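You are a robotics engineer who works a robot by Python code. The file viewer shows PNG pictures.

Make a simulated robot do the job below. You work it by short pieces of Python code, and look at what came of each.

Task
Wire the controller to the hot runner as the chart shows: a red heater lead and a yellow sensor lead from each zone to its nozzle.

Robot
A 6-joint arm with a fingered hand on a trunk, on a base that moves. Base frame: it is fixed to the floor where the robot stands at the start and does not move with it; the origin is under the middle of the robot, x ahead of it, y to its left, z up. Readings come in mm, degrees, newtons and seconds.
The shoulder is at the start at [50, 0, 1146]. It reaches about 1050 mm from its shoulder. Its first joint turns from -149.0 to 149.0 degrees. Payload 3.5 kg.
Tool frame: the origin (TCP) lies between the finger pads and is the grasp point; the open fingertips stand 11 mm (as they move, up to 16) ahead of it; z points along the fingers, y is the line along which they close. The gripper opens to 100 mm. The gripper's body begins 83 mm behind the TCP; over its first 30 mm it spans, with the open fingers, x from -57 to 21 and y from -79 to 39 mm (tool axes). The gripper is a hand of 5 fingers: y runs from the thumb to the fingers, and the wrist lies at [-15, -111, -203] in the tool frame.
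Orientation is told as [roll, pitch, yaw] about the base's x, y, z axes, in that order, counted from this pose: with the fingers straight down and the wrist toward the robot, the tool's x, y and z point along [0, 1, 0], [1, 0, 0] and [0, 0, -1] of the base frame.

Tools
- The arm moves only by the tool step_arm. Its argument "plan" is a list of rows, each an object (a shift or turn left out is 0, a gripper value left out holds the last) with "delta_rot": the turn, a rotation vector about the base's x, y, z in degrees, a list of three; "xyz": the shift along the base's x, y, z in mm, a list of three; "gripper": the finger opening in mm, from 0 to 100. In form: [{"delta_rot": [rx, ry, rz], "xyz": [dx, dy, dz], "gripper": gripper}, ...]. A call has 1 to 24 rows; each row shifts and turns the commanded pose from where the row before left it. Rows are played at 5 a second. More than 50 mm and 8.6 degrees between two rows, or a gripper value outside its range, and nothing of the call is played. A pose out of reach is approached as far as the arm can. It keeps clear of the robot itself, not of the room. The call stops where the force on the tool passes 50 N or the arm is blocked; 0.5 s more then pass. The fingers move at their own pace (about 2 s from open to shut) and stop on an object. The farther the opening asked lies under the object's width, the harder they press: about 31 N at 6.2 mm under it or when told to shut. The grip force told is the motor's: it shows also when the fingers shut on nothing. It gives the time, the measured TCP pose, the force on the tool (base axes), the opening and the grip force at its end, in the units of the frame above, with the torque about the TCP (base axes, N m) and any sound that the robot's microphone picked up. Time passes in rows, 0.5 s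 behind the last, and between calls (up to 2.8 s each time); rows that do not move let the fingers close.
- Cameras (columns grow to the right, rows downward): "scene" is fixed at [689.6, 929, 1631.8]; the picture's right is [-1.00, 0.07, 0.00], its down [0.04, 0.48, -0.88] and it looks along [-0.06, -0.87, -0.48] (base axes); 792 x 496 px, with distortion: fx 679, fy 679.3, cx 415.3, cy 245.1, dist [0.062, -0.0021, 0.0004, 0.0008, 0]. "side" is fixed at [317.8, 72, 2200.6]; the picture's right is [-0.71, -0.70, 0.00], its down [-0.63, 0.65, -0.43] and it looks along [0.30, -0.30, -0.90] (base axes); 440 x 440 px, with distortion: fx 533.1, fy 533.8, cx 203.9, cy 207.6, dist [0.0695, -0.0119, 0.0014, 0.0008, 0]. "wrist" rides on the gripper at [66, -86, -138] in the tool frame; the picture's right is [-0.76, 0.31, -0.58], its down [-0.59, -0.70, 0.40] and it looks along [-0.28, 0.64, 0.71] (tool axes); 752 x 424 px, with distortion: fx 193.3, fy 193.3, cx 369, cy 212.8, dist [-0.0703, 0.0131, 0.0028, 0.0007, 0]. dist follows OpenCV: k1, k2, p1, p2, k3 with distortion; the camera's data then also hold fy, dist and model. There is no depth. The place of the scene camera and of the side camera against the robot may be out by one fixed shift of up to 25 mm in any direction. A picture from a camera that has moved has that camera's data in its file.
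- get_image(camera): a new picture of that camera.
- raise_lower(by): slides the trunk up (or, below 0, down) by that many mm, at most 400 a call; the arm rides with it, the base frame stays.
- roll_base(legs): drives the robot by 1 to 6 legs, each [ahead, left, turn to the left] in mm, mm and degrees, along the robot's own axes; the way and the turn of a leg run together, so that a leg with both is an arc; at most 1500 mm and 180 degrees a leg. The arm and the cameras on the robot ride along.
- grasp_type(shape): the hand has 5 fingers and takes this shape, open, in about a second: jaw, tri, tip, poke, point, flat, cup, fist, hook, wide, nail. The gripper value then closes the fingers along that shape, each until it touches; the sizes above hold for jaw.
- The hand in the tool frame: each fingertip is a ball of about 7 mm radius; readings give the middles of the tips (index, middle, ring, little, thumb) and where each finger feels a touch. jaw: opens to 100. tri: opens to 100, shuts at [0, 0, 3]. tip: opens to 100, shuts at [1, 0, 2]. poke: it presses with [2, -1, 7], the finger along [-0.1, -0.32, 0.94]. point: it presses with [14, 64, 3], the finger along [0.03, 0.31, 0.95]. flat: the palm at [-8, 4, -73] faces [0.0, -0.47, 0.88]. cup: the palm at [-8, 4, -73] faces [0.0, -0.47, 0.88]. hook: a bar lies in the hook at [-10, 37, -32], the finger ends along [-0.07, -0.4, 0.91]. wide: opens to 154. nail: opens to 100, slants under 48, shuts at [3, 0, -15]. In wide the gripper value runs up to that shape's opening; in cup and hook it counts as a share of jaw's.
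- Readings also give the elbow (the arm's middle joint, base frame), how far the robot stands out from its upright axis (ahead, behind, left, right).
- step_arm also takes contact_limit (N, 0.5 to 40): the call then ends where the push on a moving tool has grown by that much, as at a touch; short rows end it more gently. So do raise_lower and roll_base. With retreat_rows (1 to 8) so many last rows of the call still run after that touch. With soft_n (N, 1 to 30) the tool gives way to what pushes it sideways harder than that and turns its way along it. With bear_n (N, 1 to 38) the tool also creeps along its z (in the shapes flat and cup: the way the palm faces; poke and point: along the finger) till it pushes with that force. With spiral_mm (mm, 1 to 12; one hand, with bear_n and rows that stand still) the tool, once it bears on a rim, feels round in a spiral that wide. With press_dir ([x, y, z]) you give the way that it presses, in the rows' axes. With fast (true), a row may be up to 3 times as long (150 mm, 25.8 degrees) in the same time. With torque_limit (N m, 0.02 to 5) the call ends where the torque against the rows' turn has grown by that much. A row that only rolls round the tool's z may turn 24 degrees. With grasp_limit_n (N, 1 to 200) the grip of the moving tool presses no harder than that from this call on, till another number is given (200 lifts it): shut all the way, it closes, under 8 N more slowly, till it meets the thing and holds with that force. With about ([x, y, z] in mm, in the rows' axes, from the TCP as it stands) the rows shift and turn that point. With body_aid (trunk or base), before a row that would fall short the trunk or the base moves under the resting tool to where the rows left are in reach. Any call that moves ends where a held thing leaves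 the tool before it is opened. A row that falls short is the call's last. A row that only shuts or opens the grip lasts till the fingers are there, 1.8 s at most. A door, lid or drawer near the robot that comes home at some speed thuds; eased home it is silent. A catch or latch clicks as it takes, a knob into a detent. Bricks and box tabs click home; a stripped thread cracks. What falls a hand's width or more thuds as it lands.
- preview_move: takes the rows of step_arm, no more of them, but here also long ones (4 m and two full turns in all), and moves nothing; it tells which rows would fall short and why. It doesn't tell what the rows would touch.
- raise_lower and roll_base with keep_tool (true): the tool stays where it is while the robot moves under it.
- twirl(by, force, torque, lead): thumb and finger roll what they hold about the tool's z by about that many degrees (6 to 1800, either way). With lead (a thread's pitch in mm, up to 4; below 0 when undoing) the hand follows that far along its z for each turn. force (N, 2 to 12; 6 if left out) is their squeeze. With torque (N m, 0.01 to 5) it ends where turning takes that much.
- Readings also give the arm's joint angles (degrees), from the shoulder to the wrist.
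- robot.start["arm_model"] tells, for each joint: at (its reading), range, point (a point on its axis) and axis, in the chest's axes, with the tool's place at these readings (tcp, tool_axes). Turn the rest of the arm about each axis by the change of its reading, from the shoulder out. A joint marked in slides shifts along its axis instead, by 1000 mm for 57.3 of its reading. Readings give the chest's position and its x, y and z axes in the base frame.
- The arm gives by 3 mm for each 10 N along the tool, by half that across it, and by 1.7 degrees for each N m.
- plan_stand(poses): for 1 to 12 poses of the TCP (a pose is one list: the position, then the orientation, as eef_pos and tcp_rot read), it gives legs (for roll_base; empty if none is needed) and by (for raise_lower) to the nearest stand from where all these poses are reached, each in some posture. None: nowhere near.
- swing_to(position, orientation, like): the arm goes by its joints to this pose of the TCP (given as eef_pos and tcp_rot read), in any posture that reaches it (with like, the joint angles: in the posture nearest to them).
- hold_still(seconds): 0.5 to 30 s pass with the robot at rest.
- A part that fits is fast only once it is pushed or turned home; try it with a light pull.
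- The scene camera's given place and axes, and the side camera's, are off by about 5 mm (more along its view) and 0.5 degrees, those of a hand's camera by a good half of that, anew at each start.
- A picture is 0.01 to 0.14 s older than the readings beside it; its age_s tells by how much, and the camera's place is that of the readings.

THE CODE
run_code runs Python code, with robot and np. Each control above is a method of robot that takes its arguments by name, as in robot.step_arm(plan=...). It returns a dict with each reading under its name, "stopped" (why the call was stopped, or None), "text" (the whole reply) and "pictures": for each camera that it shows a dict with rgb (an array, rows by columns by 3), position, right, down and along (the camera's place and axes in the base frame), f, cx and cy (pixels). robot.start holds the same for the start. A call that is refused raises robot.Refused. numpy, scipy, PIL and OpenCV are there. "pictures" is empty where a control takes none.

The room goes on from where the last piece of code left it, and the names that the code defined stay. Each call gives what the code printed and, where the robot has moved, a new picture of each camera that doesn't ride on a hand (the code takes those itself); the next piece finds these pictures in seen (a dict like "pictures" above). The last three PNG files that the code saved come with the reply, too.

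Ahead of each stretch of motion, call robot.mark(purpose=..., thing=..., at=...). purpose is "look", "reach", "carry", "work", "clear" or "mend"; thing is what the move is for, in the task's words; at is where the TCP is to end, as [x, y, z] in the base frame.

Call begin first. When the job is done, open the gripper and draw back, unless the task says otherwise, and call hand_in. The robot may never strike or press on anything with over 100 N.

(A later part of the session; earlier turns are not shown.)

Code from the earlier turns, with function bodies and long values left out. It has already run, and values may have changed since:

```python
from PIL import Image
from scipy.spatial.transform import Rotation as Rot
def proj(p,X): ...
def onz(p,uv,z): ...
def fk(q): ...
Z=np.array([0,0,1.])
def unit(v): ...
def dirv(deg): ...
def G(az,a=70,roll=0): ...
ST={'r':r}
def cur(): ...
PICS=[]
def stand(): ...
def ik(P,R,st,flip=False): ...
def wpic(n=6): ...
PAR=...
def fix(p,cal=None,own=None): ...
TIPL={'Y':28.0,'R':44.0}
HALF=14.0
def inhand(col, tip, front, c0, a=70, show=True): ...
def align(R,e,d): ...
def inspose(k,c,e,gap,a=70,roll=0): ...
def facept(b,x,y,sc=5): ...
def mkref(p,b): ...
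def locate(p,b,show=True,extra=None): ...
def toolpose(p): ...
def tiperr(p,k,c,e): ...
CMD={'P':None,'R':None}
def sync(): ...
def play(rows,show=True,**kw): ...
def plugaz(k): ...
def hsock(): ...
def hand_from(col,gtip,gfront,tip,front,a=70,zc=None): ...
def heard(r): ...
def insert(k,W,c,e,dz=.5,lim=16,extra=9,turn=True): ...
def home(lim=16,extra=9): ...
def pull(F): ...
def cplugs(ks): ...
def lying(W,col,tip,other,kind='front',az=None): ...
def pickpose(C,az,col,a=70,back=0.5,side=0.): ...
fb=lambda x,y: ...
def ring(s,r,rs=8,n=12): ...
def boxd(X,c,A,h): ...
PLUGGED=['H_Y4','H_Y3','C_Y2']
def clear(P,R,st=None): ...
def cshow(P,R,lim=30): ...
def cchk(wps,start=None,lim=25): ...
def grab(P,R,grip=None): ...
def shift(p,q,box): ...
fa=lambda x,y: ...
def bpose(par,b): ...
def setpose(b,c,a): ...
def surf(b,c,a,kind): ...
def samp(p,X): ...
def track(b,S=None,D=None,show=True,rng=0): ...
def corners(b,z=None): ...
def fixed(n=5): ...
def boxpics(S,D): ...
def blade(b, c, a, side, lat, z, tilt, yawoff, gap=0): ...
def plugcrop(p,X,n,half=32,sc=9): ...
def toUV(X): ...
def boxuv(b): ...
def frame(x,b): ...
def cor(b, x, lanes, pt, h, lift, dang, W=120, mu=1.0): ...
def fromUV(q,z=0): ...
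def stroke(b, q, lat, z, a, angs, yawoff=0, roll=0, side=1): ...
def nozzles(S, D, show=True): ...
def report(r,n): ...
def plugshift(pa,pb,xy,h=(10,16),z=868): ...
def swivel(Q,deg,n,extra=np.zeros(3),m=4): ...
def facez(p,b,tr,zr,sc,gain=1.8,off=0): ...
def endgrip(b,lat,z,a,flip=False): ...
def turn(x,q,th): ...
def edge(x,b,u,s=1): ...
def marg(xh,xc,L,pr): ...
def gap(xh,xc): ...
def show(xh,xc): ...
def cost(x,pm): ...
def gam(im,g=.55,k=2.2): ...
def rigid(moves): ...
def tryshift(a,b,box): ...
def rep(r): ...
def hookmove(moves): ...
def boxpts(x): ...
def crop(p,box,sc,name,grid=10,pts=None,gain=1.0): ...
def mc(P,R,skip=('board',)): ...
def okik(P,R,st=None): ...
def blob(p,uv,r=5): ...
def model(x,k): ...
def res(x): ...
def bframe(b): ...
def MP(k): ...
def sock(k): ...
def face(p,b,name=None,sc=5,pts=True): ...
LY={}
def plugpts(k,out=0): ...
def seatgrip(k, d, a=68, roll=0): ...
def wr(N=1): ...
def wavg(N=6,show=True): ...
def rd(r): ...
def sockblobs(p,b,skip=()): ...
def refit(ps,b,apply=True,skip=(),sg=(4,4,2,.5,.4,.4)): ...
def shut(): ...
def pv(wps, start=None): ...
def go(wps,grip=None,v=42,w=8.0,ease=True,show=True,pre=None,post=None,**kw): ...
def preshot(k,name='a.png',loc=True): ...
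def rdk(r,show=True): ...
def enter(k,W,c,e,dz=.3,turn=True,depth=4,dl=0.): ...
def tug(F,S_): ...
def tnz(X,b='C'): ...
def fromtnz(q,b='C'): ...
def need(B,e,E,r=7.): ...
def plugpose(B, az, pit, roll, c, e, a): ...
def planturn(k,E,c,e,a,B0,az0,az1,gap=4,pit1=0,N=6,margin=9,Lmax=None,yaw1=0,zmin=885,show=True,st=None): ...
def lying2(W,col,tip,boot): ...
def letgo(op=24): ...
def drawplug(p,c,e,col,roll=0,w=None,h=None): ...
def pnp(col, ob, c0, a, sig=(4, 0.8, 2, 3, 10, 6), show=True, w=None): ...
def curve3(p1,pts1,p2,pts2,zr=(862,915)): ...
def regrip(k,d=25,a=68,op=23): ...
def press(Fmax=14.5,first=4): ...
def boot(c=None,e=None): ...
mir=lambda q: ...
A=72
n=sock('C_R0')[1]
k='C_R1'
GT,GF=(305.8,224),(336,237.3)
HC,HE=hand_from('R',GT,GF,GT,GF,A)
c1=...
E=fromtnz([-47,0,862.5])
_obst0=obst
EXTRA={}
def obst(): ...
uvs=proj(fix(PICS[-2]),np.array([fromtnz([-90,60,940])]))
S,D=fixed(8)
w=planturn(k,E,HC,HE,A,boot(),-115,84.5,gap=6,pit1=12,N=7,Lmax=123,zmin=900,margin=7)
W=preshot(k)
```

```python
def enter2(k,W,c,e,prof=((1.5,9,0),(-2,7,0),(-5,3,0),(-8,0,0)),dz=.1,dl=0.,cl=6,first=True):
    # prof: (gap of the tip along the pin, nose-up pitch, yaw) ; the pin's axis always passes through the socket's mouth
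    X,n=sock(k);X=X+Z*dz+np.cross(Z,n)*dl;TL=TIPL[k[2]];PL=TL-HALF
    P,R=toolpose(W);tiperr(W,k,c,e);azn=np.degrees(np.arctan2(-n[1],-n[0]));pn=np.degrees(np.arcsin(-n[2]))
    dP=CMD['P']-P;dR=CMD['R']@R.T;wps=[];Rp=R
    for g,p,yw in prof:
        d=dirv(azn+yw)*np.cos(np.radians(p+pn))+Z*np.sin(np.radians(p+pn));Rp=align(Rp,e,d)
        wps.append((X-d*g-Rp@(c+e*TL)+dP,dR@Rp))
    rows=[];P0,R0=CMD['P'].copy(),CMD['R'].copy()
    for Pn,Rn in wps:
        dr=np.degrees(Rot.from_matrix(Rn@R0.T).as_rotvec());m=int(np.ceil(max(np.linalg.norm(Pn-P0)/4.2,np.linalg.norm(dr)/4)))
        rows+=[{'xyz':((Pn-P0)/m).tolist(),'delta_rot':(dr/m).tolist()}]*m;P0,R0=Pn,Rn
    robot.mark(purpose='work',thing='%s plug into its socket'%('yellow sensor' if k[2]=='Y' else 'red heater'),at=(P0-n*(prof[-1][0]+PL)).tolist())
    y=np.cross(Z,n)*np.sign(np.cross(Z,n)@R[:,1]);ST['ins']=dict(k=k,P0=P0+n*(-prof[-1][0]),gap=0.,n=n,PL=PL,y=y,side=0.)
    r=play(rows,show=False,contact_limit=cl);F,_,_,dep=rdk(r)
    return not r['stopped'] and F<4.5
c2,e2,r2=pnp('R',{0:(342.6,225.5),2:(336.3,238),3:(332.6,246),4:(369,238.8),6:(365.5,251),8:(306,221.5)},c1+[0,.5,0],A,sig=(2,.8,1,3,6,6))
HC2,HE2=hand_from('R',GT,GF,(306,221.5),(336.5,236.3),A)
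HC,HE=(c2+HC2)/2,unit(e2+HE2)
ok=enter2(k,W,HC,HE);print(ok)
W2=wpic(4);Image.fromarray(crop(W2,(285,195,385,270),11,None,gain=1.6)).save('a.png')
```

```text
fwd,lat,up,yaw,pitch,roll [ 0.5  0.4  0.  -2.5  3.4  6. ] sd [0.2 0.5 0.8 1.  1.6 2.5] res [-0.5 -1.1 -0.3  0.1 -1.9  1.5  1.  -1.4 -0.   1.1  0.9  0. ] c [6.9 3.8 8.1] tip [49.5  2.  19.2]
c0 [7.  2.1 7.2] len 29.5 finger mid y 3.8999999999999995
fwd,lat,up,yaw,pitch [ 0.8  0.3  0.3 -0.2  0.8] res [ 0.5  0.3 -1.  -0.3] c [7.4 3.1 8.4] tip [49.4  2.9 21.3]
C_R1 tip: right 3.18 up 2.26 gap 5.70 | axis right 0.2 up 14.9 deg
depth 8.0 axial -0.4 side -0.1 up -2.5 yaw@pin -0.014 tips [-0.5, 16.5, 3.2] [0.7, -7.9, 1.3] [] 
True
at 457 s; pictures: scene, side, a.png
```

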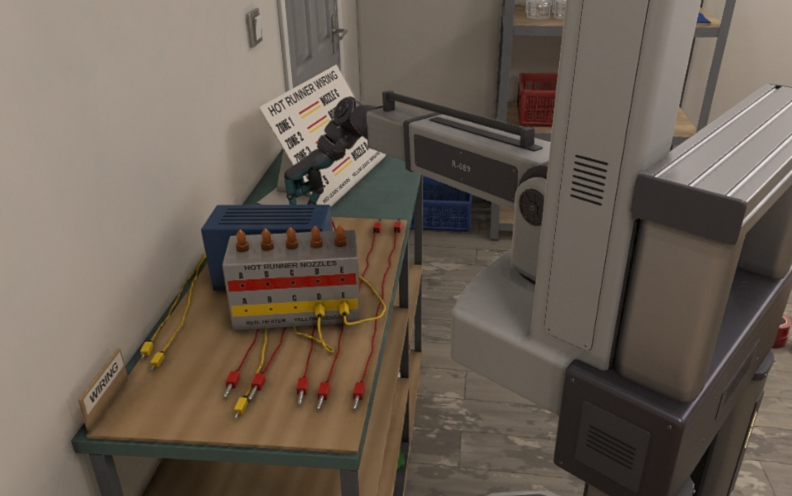

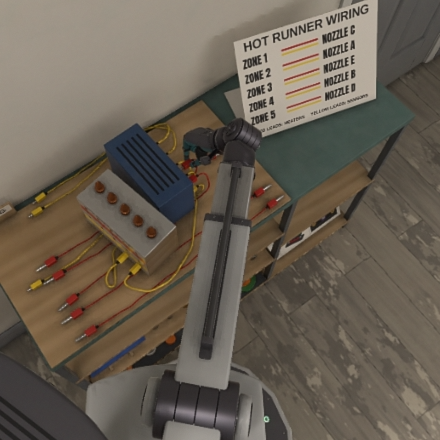

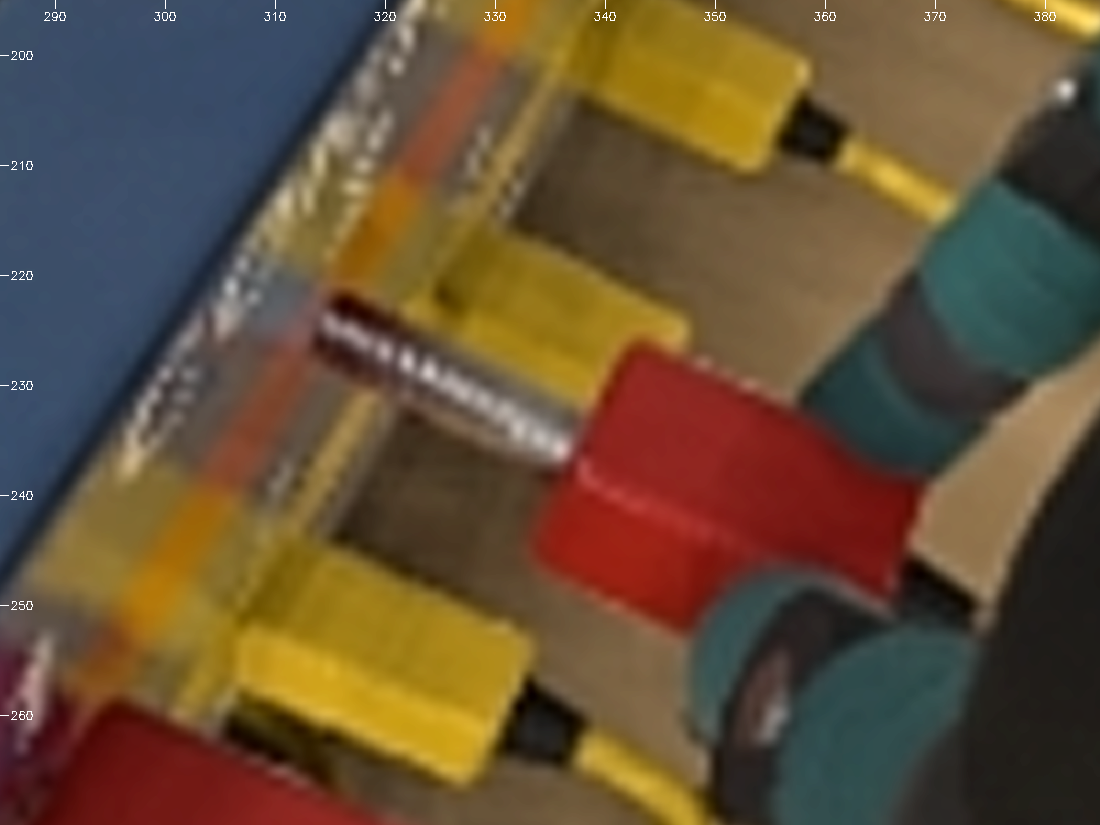

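```python
ok,F,S_=press();print(ok,F,S_)
if ok: print('holds',tug(F,S_))
W2=wpic(4);Image.fromarray(crop(W2,(295,200,395,275),11,None,gain=1.6)).save('a.png')
```

```text
depth 33.3 axial 8.2 side 5.6 up -2.5 yaw@pin -0.049 tips [-0.1, 17.9, 3.9] [-1.9, -4.6, 0.0] [] 
depth 34.1 axial 10.5 side 7.4 up -0.7 yaw@pin 0.041 tips [-0.1, 18.5, 4.3] [-2.8, -5.1, -0.4] [] 
depth 37.5 axial 12.0 side 6.8 up -1.4 yaw@pin -0.007 tips [-0.6, 18.3, 3.3] [-2.8, -5.1, -0.4] ['heard: snap'] 
True 12.021614057014757 6.774333078493536
depth 31.9 axial -3.8 side -0.1 up -2.7 yaw@pin 0.067 tips [0.4, 17.3, 4.3] [-1.3, -5.2, 0.8] [] 
holds True
at 462 s; pictures: scene, side, a.png
```

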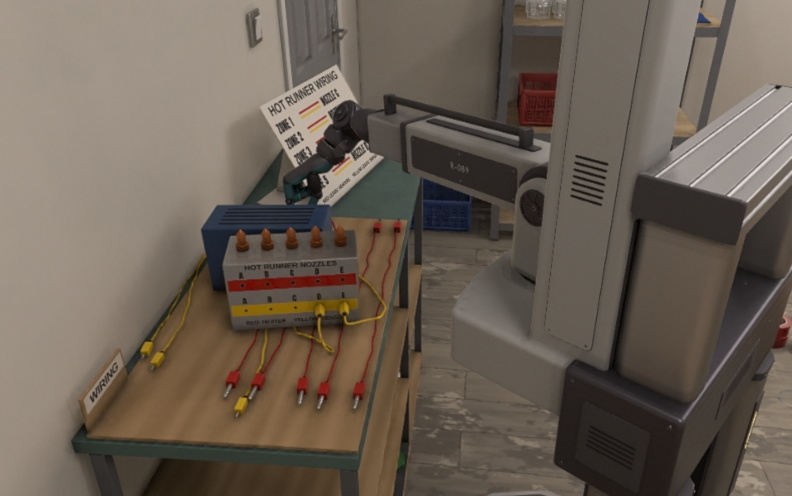

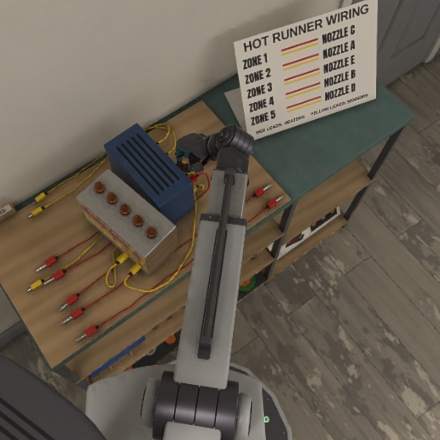

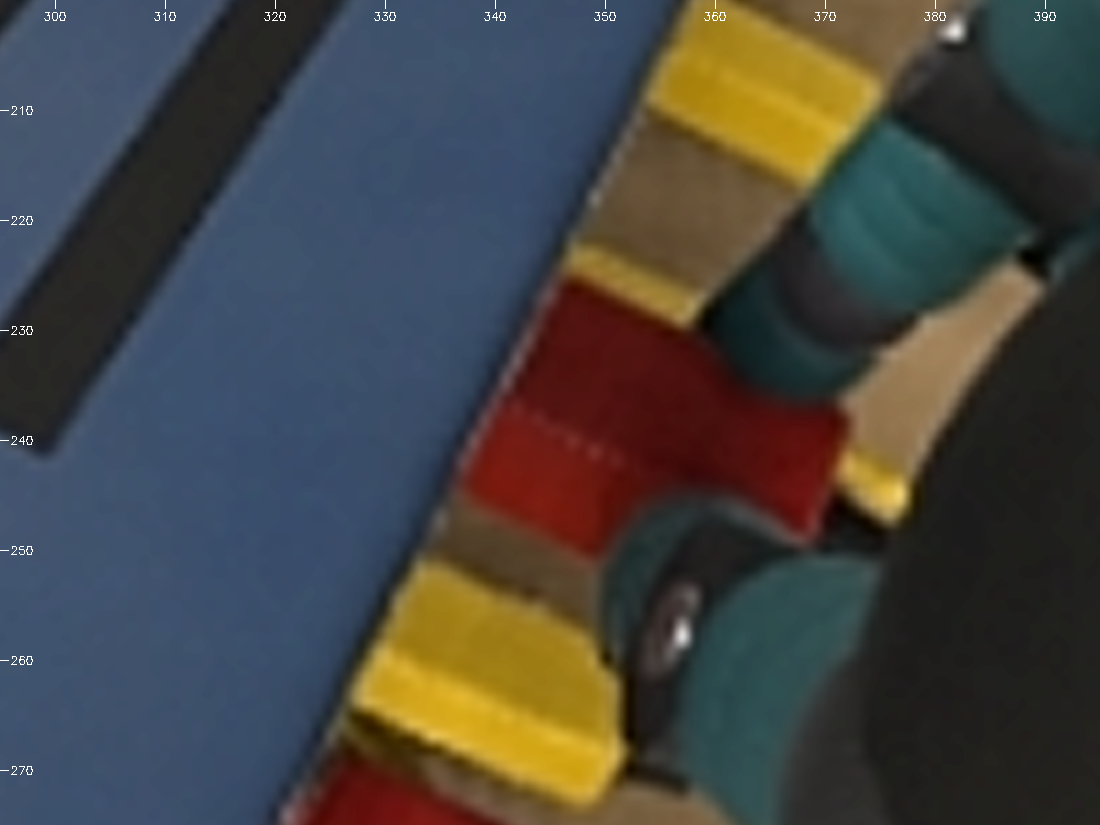

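```python
robot.mark(purpose='clear',thing='red heater plug in controller zone 2',at=(cur()[0]+Z*25).tolist())
P,R=letgo(27);PLUGGED.append('C_R1');EXTRA['loopR2']=('C',(-48,42,935),(3,9,25))
C,az=LY['R1'];Ph,Rh=pickpose(C,-110,'R',A,back=8);Ph=Ph+Z*27
w=[(P+n*14+Z*26,G(78,74)),(fromtnz([-35,75,1000]),G(35,73)),(fromtnz([-25,112,985]),G(-25,A)),(Ph+[4,3,40],G(-78,A)),(Ph,Rh)]
print(cchk(w),pv(w))
for a_ in (-114,-112,-110,-107): print(ik(*pickpose(C,a_,'R',A,back=8),stand()))
```

```text
rows 26 ok min [  -8.5   81.6  536.2  -40.7 -112.2  -49.3] max [ 10.5  88.6 783.2  38.3 -48.  164.1]
clearance {'C': (13, 'thumb', 0), 'C_R0': (0, 'thumb', 0), 'C_R1': (7, 'kn', 25), 'loopR3': (19, 'thumb', 0), 'loopR2': (3, 'kn', 24), 'C_Y1': (22, 'pip', 26), 'wall': (22, 'j6', 26)}
True (True, 'every row is in reach')
[  -5.3   79.8  795.5  -25.  -112.2  168.4]
[  -5.5   79.7  791.6  -26.  -111.3  166.8]
[  -5.7   79.7  787.6  -26.9 -110.5  165.1]
[  -6.    79.6  781.5  -28.2 -109.2  162.6]
at 463 s; pictures: scene, side
```

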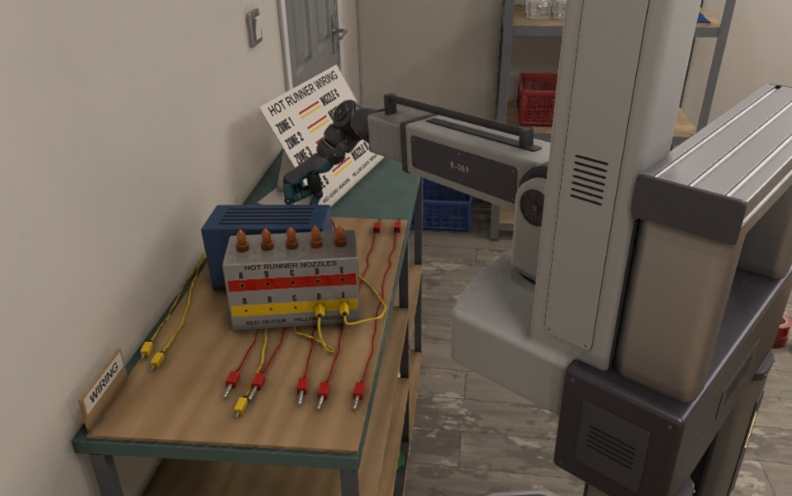

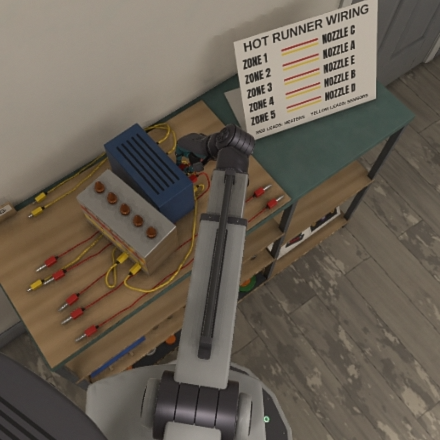

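```python
for A_ in (72,76,79):
  for a_ in (-114,-110):
    Pq,Rq=pickpose(C,a_,'R',A_,back=8);cl=clear(Pq,Rq);cl2=clear(Pq+Z*27,Rq)
    print(A_,a_,ik(Pq,Rq,stand()).round(),{kk:(round(v[0]),v[1]) for kk,v in cl.items() if v[0]<25},{kk:(round(v[0]),v[1]) for kk,v in cl2.items() if v[0]<25})
A=77;Ph,Rh=pickpose(C,-113,'R',A,back=8);Ph=Ph+Z*25
w=[(P+n*14+Z*26,G(78,74)),(fromtnz([-35,75,1000]),G(35,73)),(fromtnz([-25,115,985]),G(-25,74)),(Ph+[2,-6,36],G(-78,A)),(Ph,Rh)]
print(cchk(w),pv(w))
```

```text
72 -114 [  -5.   80.  795.  -25. -112.  168.] {'noz': (23, 'boom'), 'C_Y2': (13, 'kn'), 'C_Y1': (14, 'kn'), 'C_R1': (24, 'kn'), 'wall': (18, 'j6'), 'board': (18, 'thumb'), 'loopR2': (13, 'kn')} {'C_Y1': (22, 'pip'), 'C_R1': (11, 'kn'), 'wall': (18, 'j6'), 'loopR2': (13, 'kn')}
72 -110 [  -6.   80.  788.  -27. -111.  165.] {'noz': (22, 'boom'), 'C_Y2': (16, 'kn'), 'C_Y1': (11, 'kn'), 'C_R1': (22, 'kn'), 'wall': (22, 'j6'), 'board': (18, 'thumb'), 'loopR2': (8, 'kn')} {'C_Y1': (22, 'pip'), 'C_R1': (8, 'kn'), 'wall': (22, 'j6'), 'loopR2': (8, 'kn')}
76 -114 [  -4.   80.  798.  -22. -113.  166.] {'C_Y2': (19, 'kn'), 'C_Y1': (18, 'kn'), 'C_R1': (22, 'kn'), 'wall': (22, 'j6'), 'board': (18, 'thumb'), 'loopR2': (13, 'kn')} {'C_R1': (13, 'kn'), 'wall': (22, 'j6'), 'loopR2': (13, 'kn')}
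76 -110 [  -5.   80.  791.  -24. -111.  163.] {'C_Y2': (22, 'kn'), 'C_Y1': (16, 'kn'), 'C_R1': (21, 'kn'), 'wall': (25, 'j6'), 'board': (18, 'thumb'), 'loopR2': (8, 'kn')} {'C_Y1': (25, 'pip'), 'C_R1': (11, 'kn'), 'wall': (25, 'j6'), 'loopR2': (8, 'kn')}
79 -114 [  -4.   80.  800.  -20. -113.  165.] {'C_Y2': (23, 'kn'), 'C_Y1': (22, 'kn'), 'C_R1': (22, 'kn'), 'wall': (24, 'j6'), 'board': (18, 'thumb'), 'loopR2': (14, 'kn')} {'C_R1': (15, 'kn'), 'wall': (24, 'j6'), 'loopR2': (14, 'kn')}
79 -110 [  -4.   80.  794.  -22. -112.  161.] {'C_Y1': (20, 'kn'), 'C_R1': (20, 'kn'), 'board': (18, 'thumb'), 'loopR2': (9, 'kn')} {'C_R1': (14, 'kn'), 'loopR2': (10, 'kn')}
rows 26 BAD min [  -7.1   82.   537.2  -39.1 -114.3  -49.3] max [ 10.5  88.6 793.2  38.3 -48.5 164.1]
clearance {'C': (13, 'thumb', 0), 'C_R0': (0, 'thumb', 0), 'C_R1': (13, 'kn', 25), 'loopR3': (19, 'thumb', 0), 'loopR2': (10, 'kn', 25), 'wall': (23, 'j6', 26), 'C_Y1': (25, 'pip', 26)}
False (True, 'every row is in reach')
at 463 s; pictures: scene, side
```

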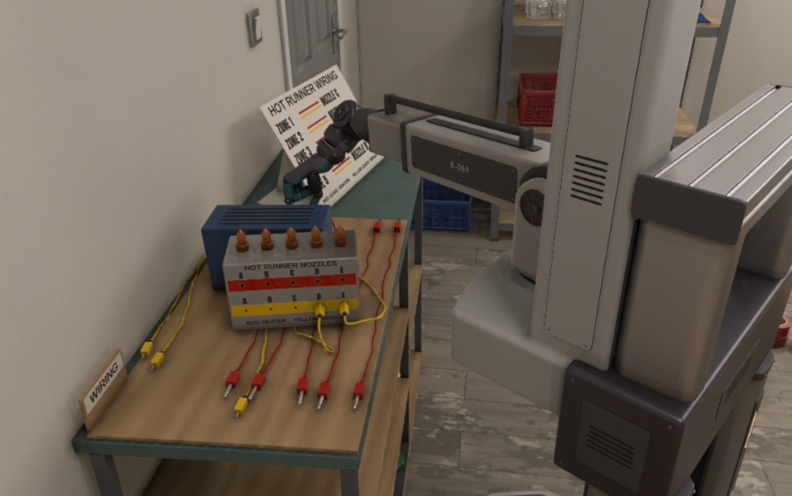

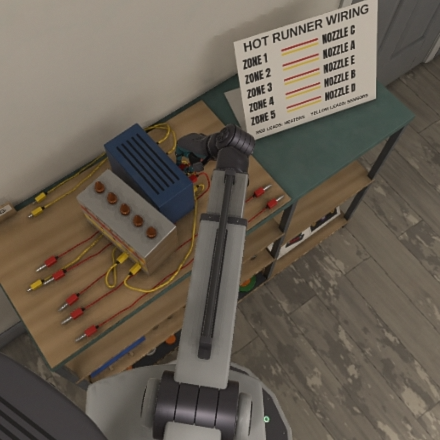

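```python
A=75;Ph,Rh=pickpose(C,-112,'R',A,back=8);Ph=Ph+Z*22
w=[(P+n*14+Z*26,G(78,74)),(fromtnz([-35,75,1000]),G(35,73)),(fromtnz([-25,115,985]),G(-25,74)),(Ph+[2,-6,36],G(-78,A)),(Ph,Rh)]
assert cchk(w)
robot.mark(purpose='reach',thing='red heater plug for controller zone 4',at=(Ph-Z*22).tolist())
r=go(w)
W=wpic();Image.fromarray(crop(W,(290,210,390,285),12,None,grid=5,gain=1.5)).save('a.png')
Image.fromarray(crop(W,(200,100,620,424),3,None,grid=20,gain=1.5)).save('b.png')
```

```text
rows 26 ok min [  -7.3   81.6  537.1  -39.8 -113.3  -49.3] max [ 10.5  88.6 790.3  38.3 -48.5 164.4]
clearance {'C': (13, 'thumb', 0), 'C_R0': (0, 'thumb', 0), 'C_R1': (11, 'kn', 25), 'loopR3': (19, 'thumb', 0), 'loopR2': (6, 'kn', 24), 'C_Y1': (22, 'pip', 26), 'wall': (22, 'j6', 26)}
t 465.9 pos [850.4, -492.3, 988.9] rpy [16.5, 0.0, -104.7] F [0.0, 0.0, -0.6] w 26.5 0.0 q [-3.2, 87.5, 0.0, 5.3, -30.4, -60.0, 78.4]  
    joints allow a turn about the tool's z of: [110.0, -220.0] | stops so far: 1, the hardest at 51 N
t 469.0 pos [852.7, -509.7, 894.5] rpy [15.1, 0.1, 158.1] F [-0.1, -0.5, -1.0] w 26.5 0.1 q [-4.7, 81.5, 0.0, 17.8, -24.2, -113.0, 164.4]  
    joints allow a turn about the tool's z of: [0.0, -330.0] | stops so far: 1, the hardest at 51 N
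at 469 s; pictures: scene, side, a.png, b.png
```

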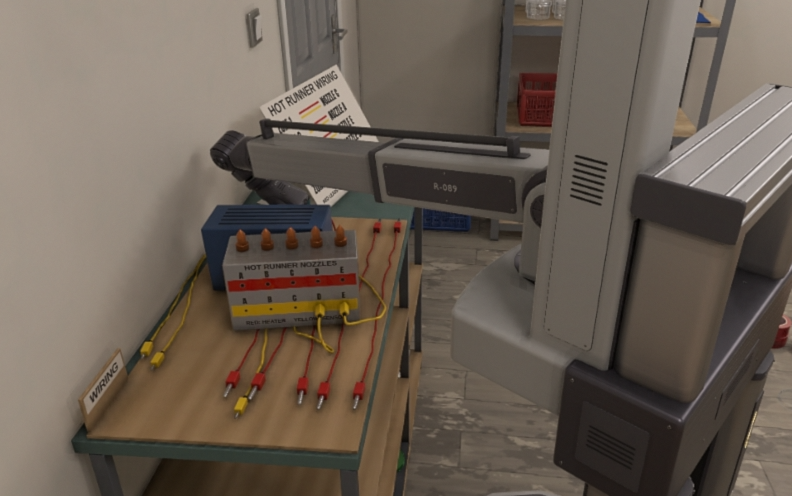

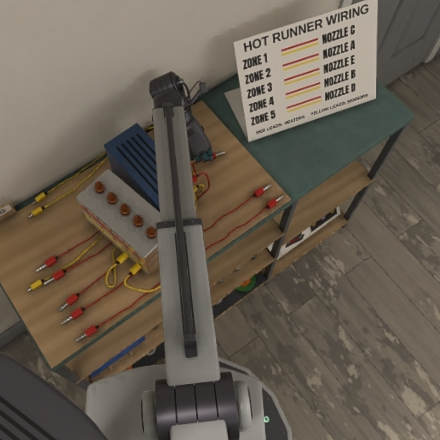

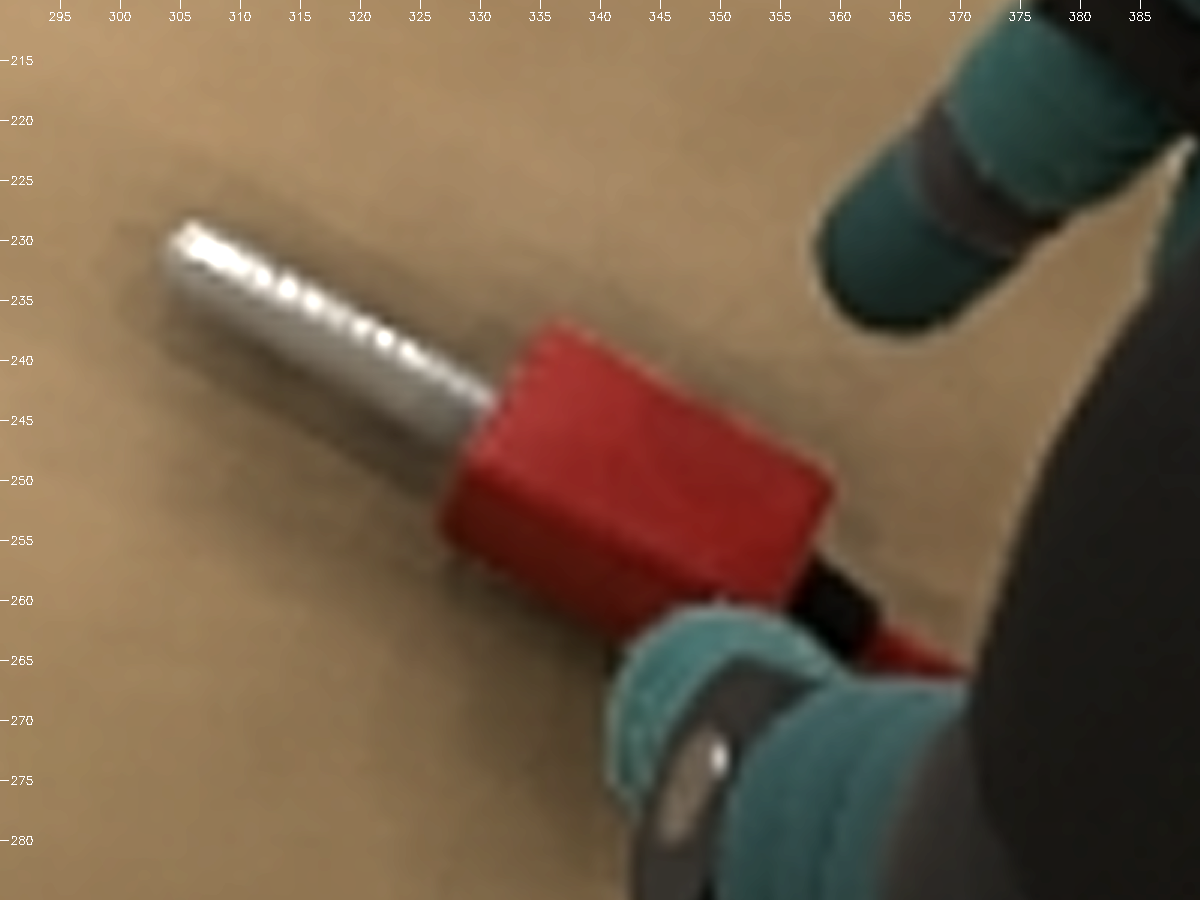

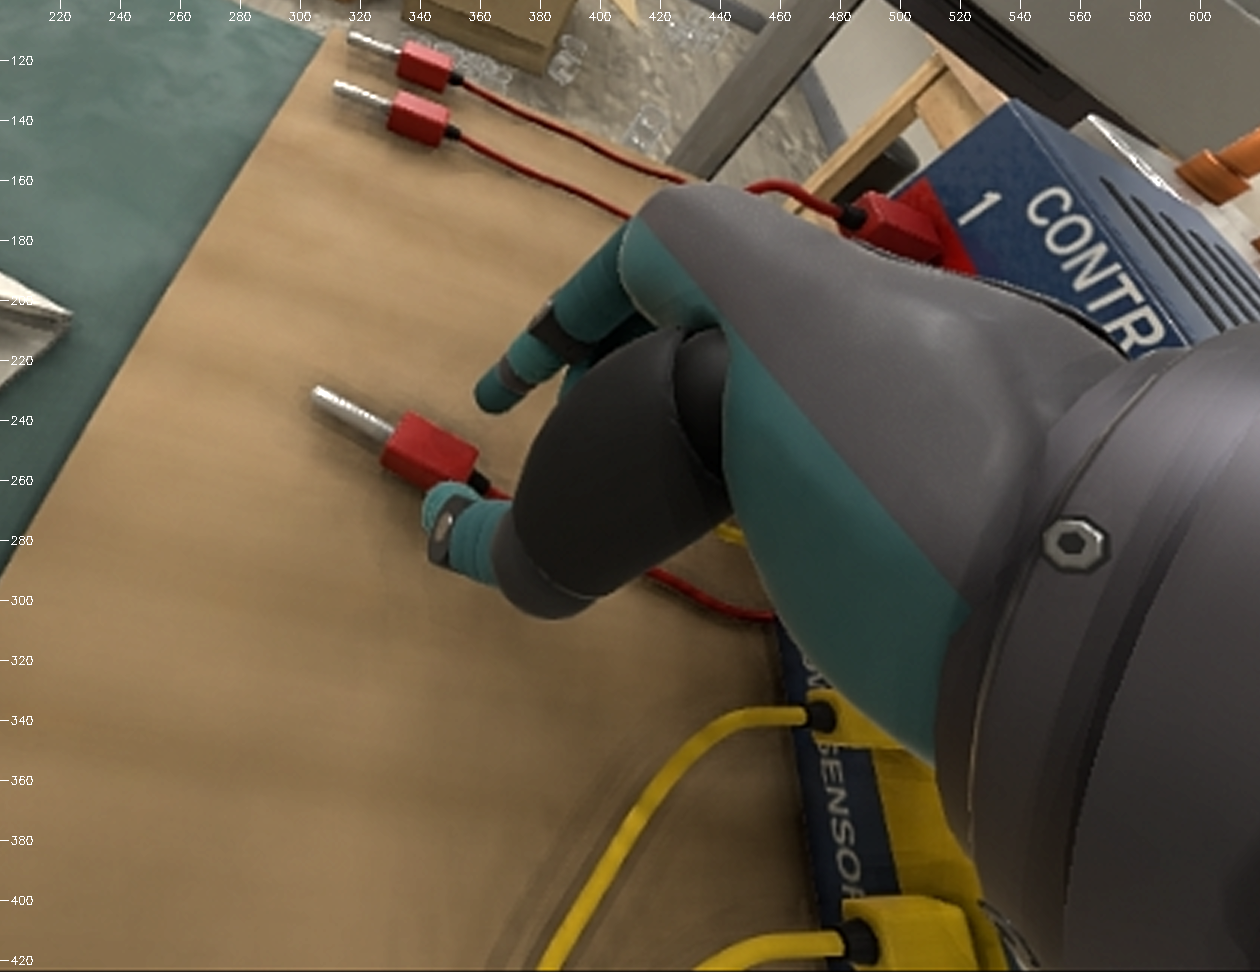

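```python
C,az=lying2(W,'R',(303.8,230.5),(362.5,263));LY['R1']=(C,az)
print([tnz(p).round() for p in onz(fix(W),[(368,265.5),(416,291),(430,298),(445,304),(458,306)],862.5)])
Pp,Rp=pickpose(C,-113.5,'R',A,back=7.5);Pp[2]=872.8
w=[(Pp+Z*10,Rp),(Pp,Rp)]
r=go(w,v=14,contact_limit=8)
W=shut();Image.fromarray(crop(W,(302,205,382,260),14,None,grid=5,gain=1.5)).save('a.png')
```

```text
plug [ 848.3 -520.3  868.5] az -114.3 len 66.0 boot [-18. 117. 868.]
[array([-19., 109., 862.]), array([ -1.,  53., 862.]), array([  5.,  36., 862.]), array([  9.,  17., 862.]), array([  9.,  -1., 862.])]
t 470.9 pos [851.1, -512.8, 872.4] rpy [15.2, 0.1, 156.5] F [-0.7, -0.9, 0.4] w 26.5 0.0 q [-4.3, 80.0, 0.0, 18.2, -23.4, -112.1, 166.3]  
    joints allow a turn about the tool's z of: [0.0, -330.0] | stops so far: 1, the hardest at 51 N
t 472.8 pos [851.2, -512.8, 872.5] rpy [15.2, 0.1, 156.5] F [-0.2, -0.9, 0.1] w 17.7 30.9 q [-4.3, 80.0, 0.0, 18.2, -23.4, -112.1, 166.3]  
    mean force: [0.13, 0.16, -0.15] | touch: [[1.1, 13.4, 3.1], -, -, -, [0.3, -1.7, 1.2]] | joints allow a turn about the tool's z of: [0.0, -330.0] | stops so far: 1, the hardest at 51 N
[[0.9, 17.8, 3.0], [-7.8, -13.8, -38.0], [-23.7, -18.8, -47.5], [-32.2, -18.3, -55.8], [0.8, -6.8, 1.5]]
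at 473 s; pictures: scene, side, a.png
```

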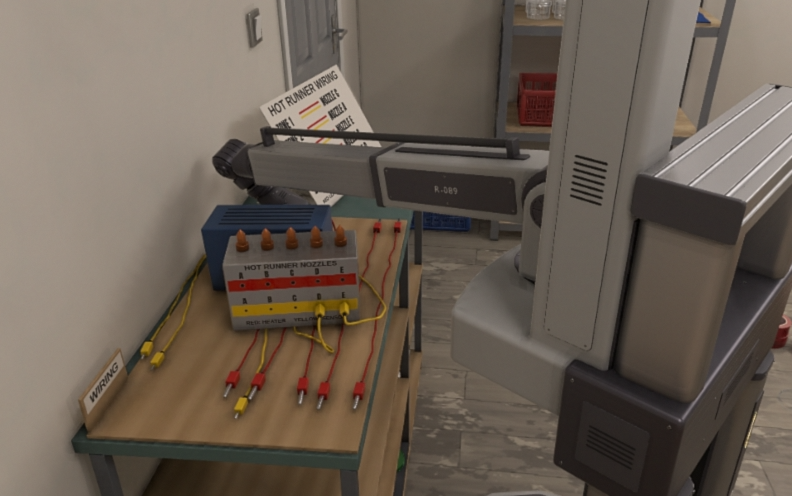

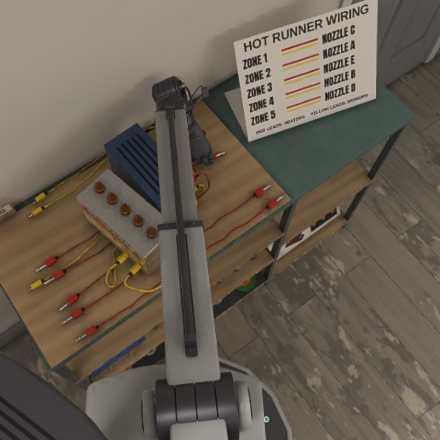

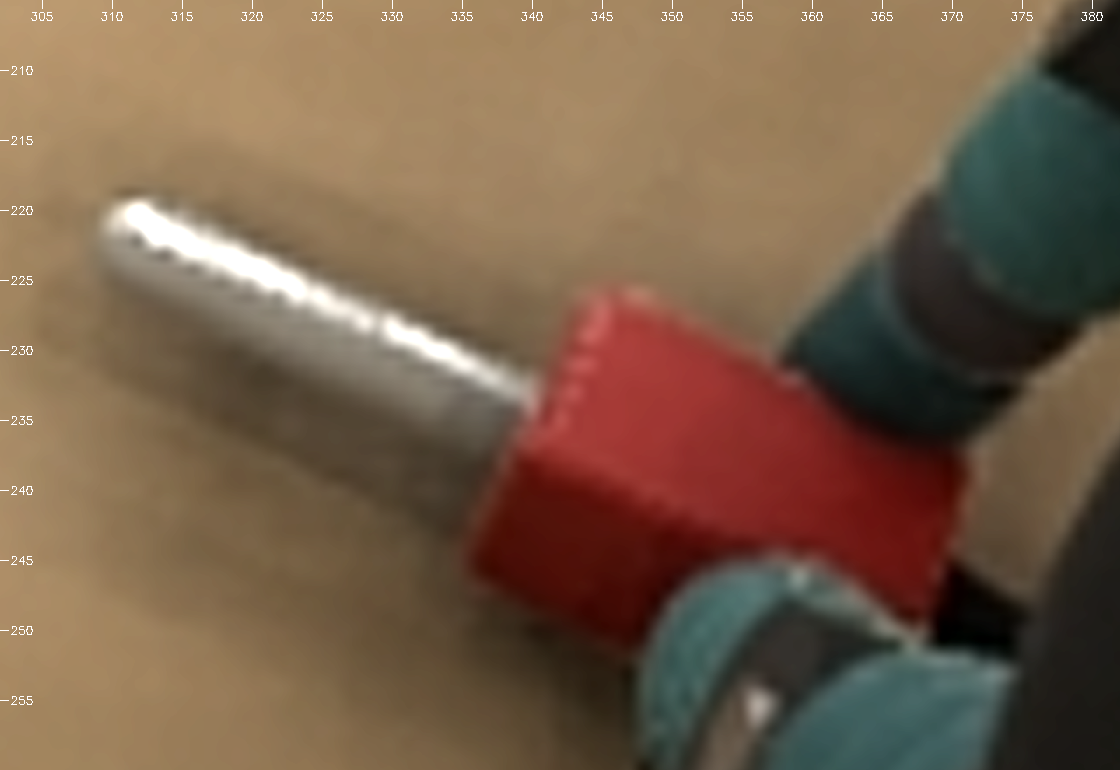

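```python
k='C_R3';GT,GF=(309.2,221.2),(339,235)
HC,HE=hand_from('R',GT,GF,GT,GF,A)
c1,e1,r1=pnp('R',{0:(344.5,225),2:(338.8,237.5),3:(335,245.5),4:(371.5,237.8),6:(368,250),8:GT},HC,A,sig=(4,.8,1,3,1.5,6))
E=fromtnz([9,0,862.5]);print(tnz(boot()),np.linalg.norm(boot()-E))
B1=fromtnz([6,106,886]);P1,R1_,_=plugpose(B1,-103,0,0,HC,HE,A)
w=planturn(k,E,HC,HE,A,B1,-103,84.5,gap=5,pit1=21,yaw1=-7,N=7,Lmax=109,zmin=903,margin=8)
print(cchk(w),pv(w))
```

```text
c0 [5.6 5.  6.2] len 29.3 finger mid y 5.5
fwd,lat,up,yaw,pitch [-0.  -0.1 -0.2 -2.  -0.9] res [-0.4 -0.4  0.7  0.5] c [5.5 5.1 6.7] tip [47.8  3.6 18.7]
fwd,lat,up,yaw,pitch,roll [-0.1  0.3 -0.5 -2.2 -0.6  5.7] sd [0.2 0.5 0.7 0.8 1.1 2.5] res [ 0.4 -1.2 -0.1 -0.2 -1.4  1.3  1.  -1.   0.   1.3  0.1 -0.1] c [5.3 5.5 7.2] tip [47.6  3.8 19.1]
[-24.1 113.8 867.7] 118.66994361718908
az -103 boot [  6. 106. 886.] pit 0 roll 0 need 109 wall -4 [  -7.   81.  801.  -27. -111.  160.]
az  -80 boot [  9.  99. 903.] pit -0 roll 0 need 107 C_R1 12 [ -10.   82.  757.  -35. -101.  142.]
az  -58 boot [ 13.  92. 915.] pit 0 roll 0 need 107 C 8 [-11.  82. 706. -39. -89. 126.]
az  -35 boot [ 17.  86. 923.] pit 1 roll 0 need 107 C 10 [-11.  83. 653. -40. -74. 109.]
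az  -13 boot [ 20.  80. 929.] pit 2 roll 0 need 107 C 16 [ -9.  82. 606. -35. -57.  89.]
az   10 boot [ 24.  75. 932.] pit 5 roll 0 need 107 C 19 [ -5.  82. 576. -17. -43.  58.]
az   32 boot [ 29.  71. 934.] pit 9 roll 0 need 108 C_Y3 18 [  1.  82. 577.  16. -40.  14.]
az   55 boot [ 33.  68. 936.] pit 15 roll 0 need 109 C 11 [  7.  82. 617.  41. -55. -20.]
az   78 boot [ 38.  67. 938.] pit 21 roll 0 need 112 C 4 [ 10.  82. 688.  50. -76. -37.]
rows 25 ok min [ -11.7   80.   572.2  -40.4 -112.2  -37.2] max [  9.7  82.5 802.   50.5 -39.4 166.3]
clearance {'C_Y2': (16, 'pip', 2), 'C_Y1': (18, 'kn', 0), 'C_R1': (9, 'kn', 6), 'wall': (-2, 'j6', 2), 'board': (17, 'thumb', 0), 'loopR2': (13, 'kn', 0), 'C': (7, 'wrist', 8), 'C_Y3': (24, 'thumb', 12)}
True (True, 'every row is in reach')
at 473 s; pictures: scene, side
```

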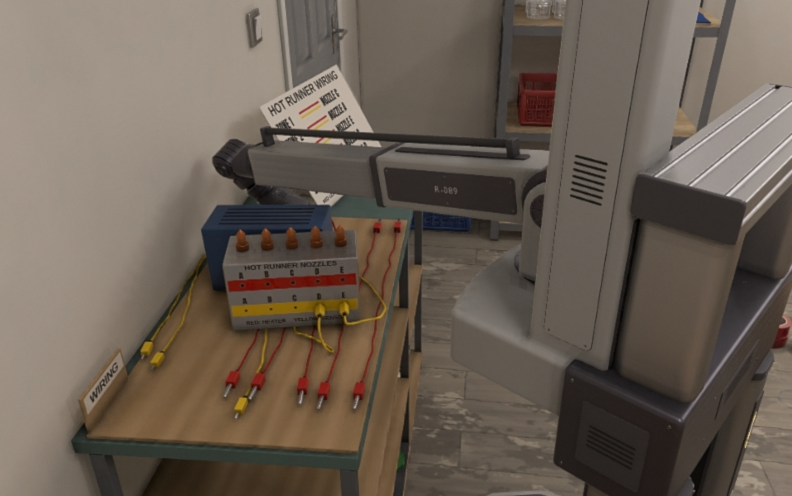

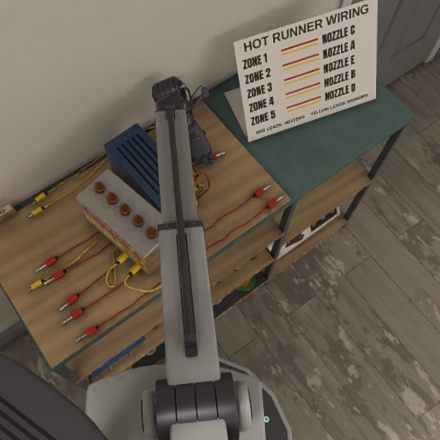

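```python
B1=fromtnz([-8,108,883])
w=planturn(k,E,HC,HE,A,B1,-96,84.5,gap=5,pit1=21,yaw1=-7,N=7,Lmax=109,zmin=898,margin=13)
print(cchk(w),pv(w))
```

```text
az  -96 boot [ -8. 108. 883.] pit 0 roll 0 need 111 loopR2 13 [  -7.   81.  779.  -30. -107.  154.]
az  -74 boot [  4. 103. 898.] pit -4 roll 0 need 109 loopR2 13 [ -9.  82. 751. -35. -99. 135.]
az  -53 boot [ 13.  97. 909.] pit -5 roll 1 need 109 C 15 [-10.  83. 713. -37. -88. 118.]
az  -31 boot [ 20.  92. 917.] pit -5 roll 2 need 109 C 13 [-10.  83. 669. -37. -75. 100.]
az   -9 boot [ 25.  86. 922.] pit -2 roll 2 need 109 C 16 [ -9.  83. 625. -32. -60.  81.]
az   12 boot [ 29.  81. 925.] pit 2 roll 1 need 108 C 20 [ -4.  82. 592. -15. -45.  53.]
az   34 boot [ 32.  76. 928.] pit 7 roll 1 need 108 C_Y3 15 [  1.  82. 589.  16. -42.  12.]
az   56 boot [ 35.  71. 932.] pit 14 roll 0 need 109 C 13 [  7.  81. 623.  41. -55. -20.]
az   78 boot [ 38.  67. 938.] pit 21 roll 0 need 112 C 4 [ 10.  82. 688.  50. -76. -37.]
rows 26 ok min [ -10.5   80.   586.7  -37.7 -112.2  -37.2] max [  9.7  82.8 796.8  50.5 -41.4 166.3]
clearance {'C_Y2': (19, 'kn', 0), 'C_Y1': (18, 'kn', 0), 'C_R1': (13, 'kn', 4), 'wall': (16, 'j6', 2), 'board': (17, 'thumb', 0), 'loopR2': (12, 'kn', 4), 'noz': (22, 'boom', 3), 'C': (12, 'wrist', 10), 'C_Y3': (20, 'thumb', 15)}
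True (True, 'every row is in reach')
at 473 s; pictures: scene, side
```

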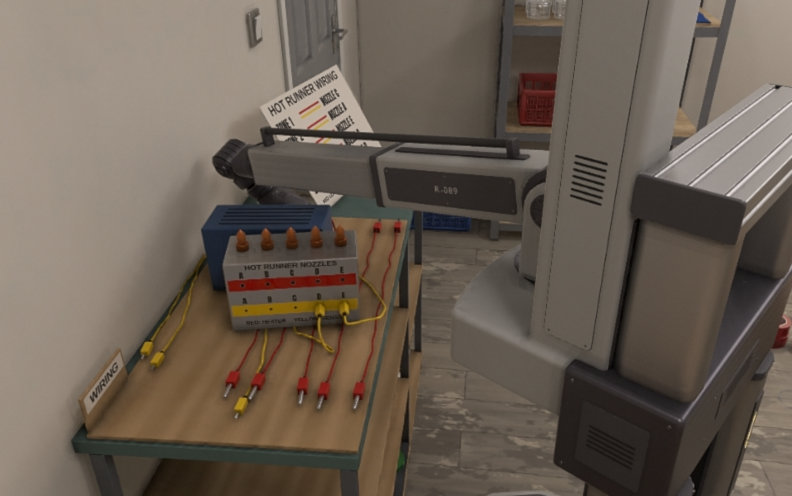

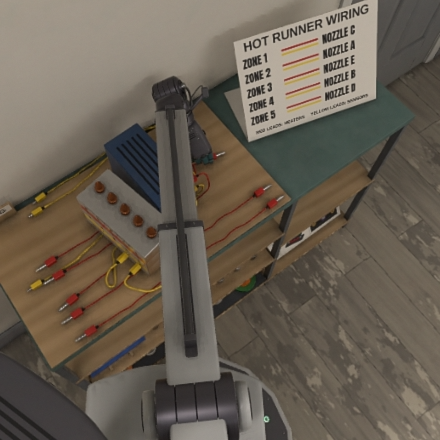

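```python
robot.mark(purpose='carry',thing='red heater plug to controller zone 4',at=w[-1][0].tolist())
r=go(w)
W=preshot(k)
Image.fromarray(crop(W,(298,205,378,260),14,None,grid=5,gain=1.5)).save('b.png')
```

```text
t 476.0 pos [918.9, -473.3, 926.2] rpy [13.0, 1.6, -107.5] F [-0.5, 0.7, -0.5] w 17.7 31.7 q [-9.1, 82.8, 0.0, 9.0, -33.8, -63.8, 87.3]  
    touch: [[1.3, 13.4, 3.0], -, -, -, [1.3, -1.9, 0.9]] | joints allow a turn about the tool's z of: [100.0, -230.0] | stops so far: 1, the hardest at 51 N
t 479.0 pos [915.7, -440.5, 949.3] rpy [36.5, 0.7, -14.5] F [0.0, 0.2, -0.8] w 18.0 31.3 q [9.9, 81.8, 0.0, 11.8, 50.2, -75.6, -37.1]  
    touch: [[1.1, 11.9, 3.4], -, -, -, [1.3, -3.9, 2.4]] | joints allow a turn about the tool's z of: [130.0, -30.0] | stops so far: 1, the hardest at 51 N
own [1.38, 0.0, -1.48, 0.11, 0.1, 0.33] corr 0.85
[[0.6, 16.1, 3.5], [-8.5, -15.4, -48.6], [-23.3, -19.0, -54.5], [-32.2, -17.5, -62.7], [1.0, -8.1, 0.9]]
at 479 s; pictures: scene, side, a.png, b.png
```

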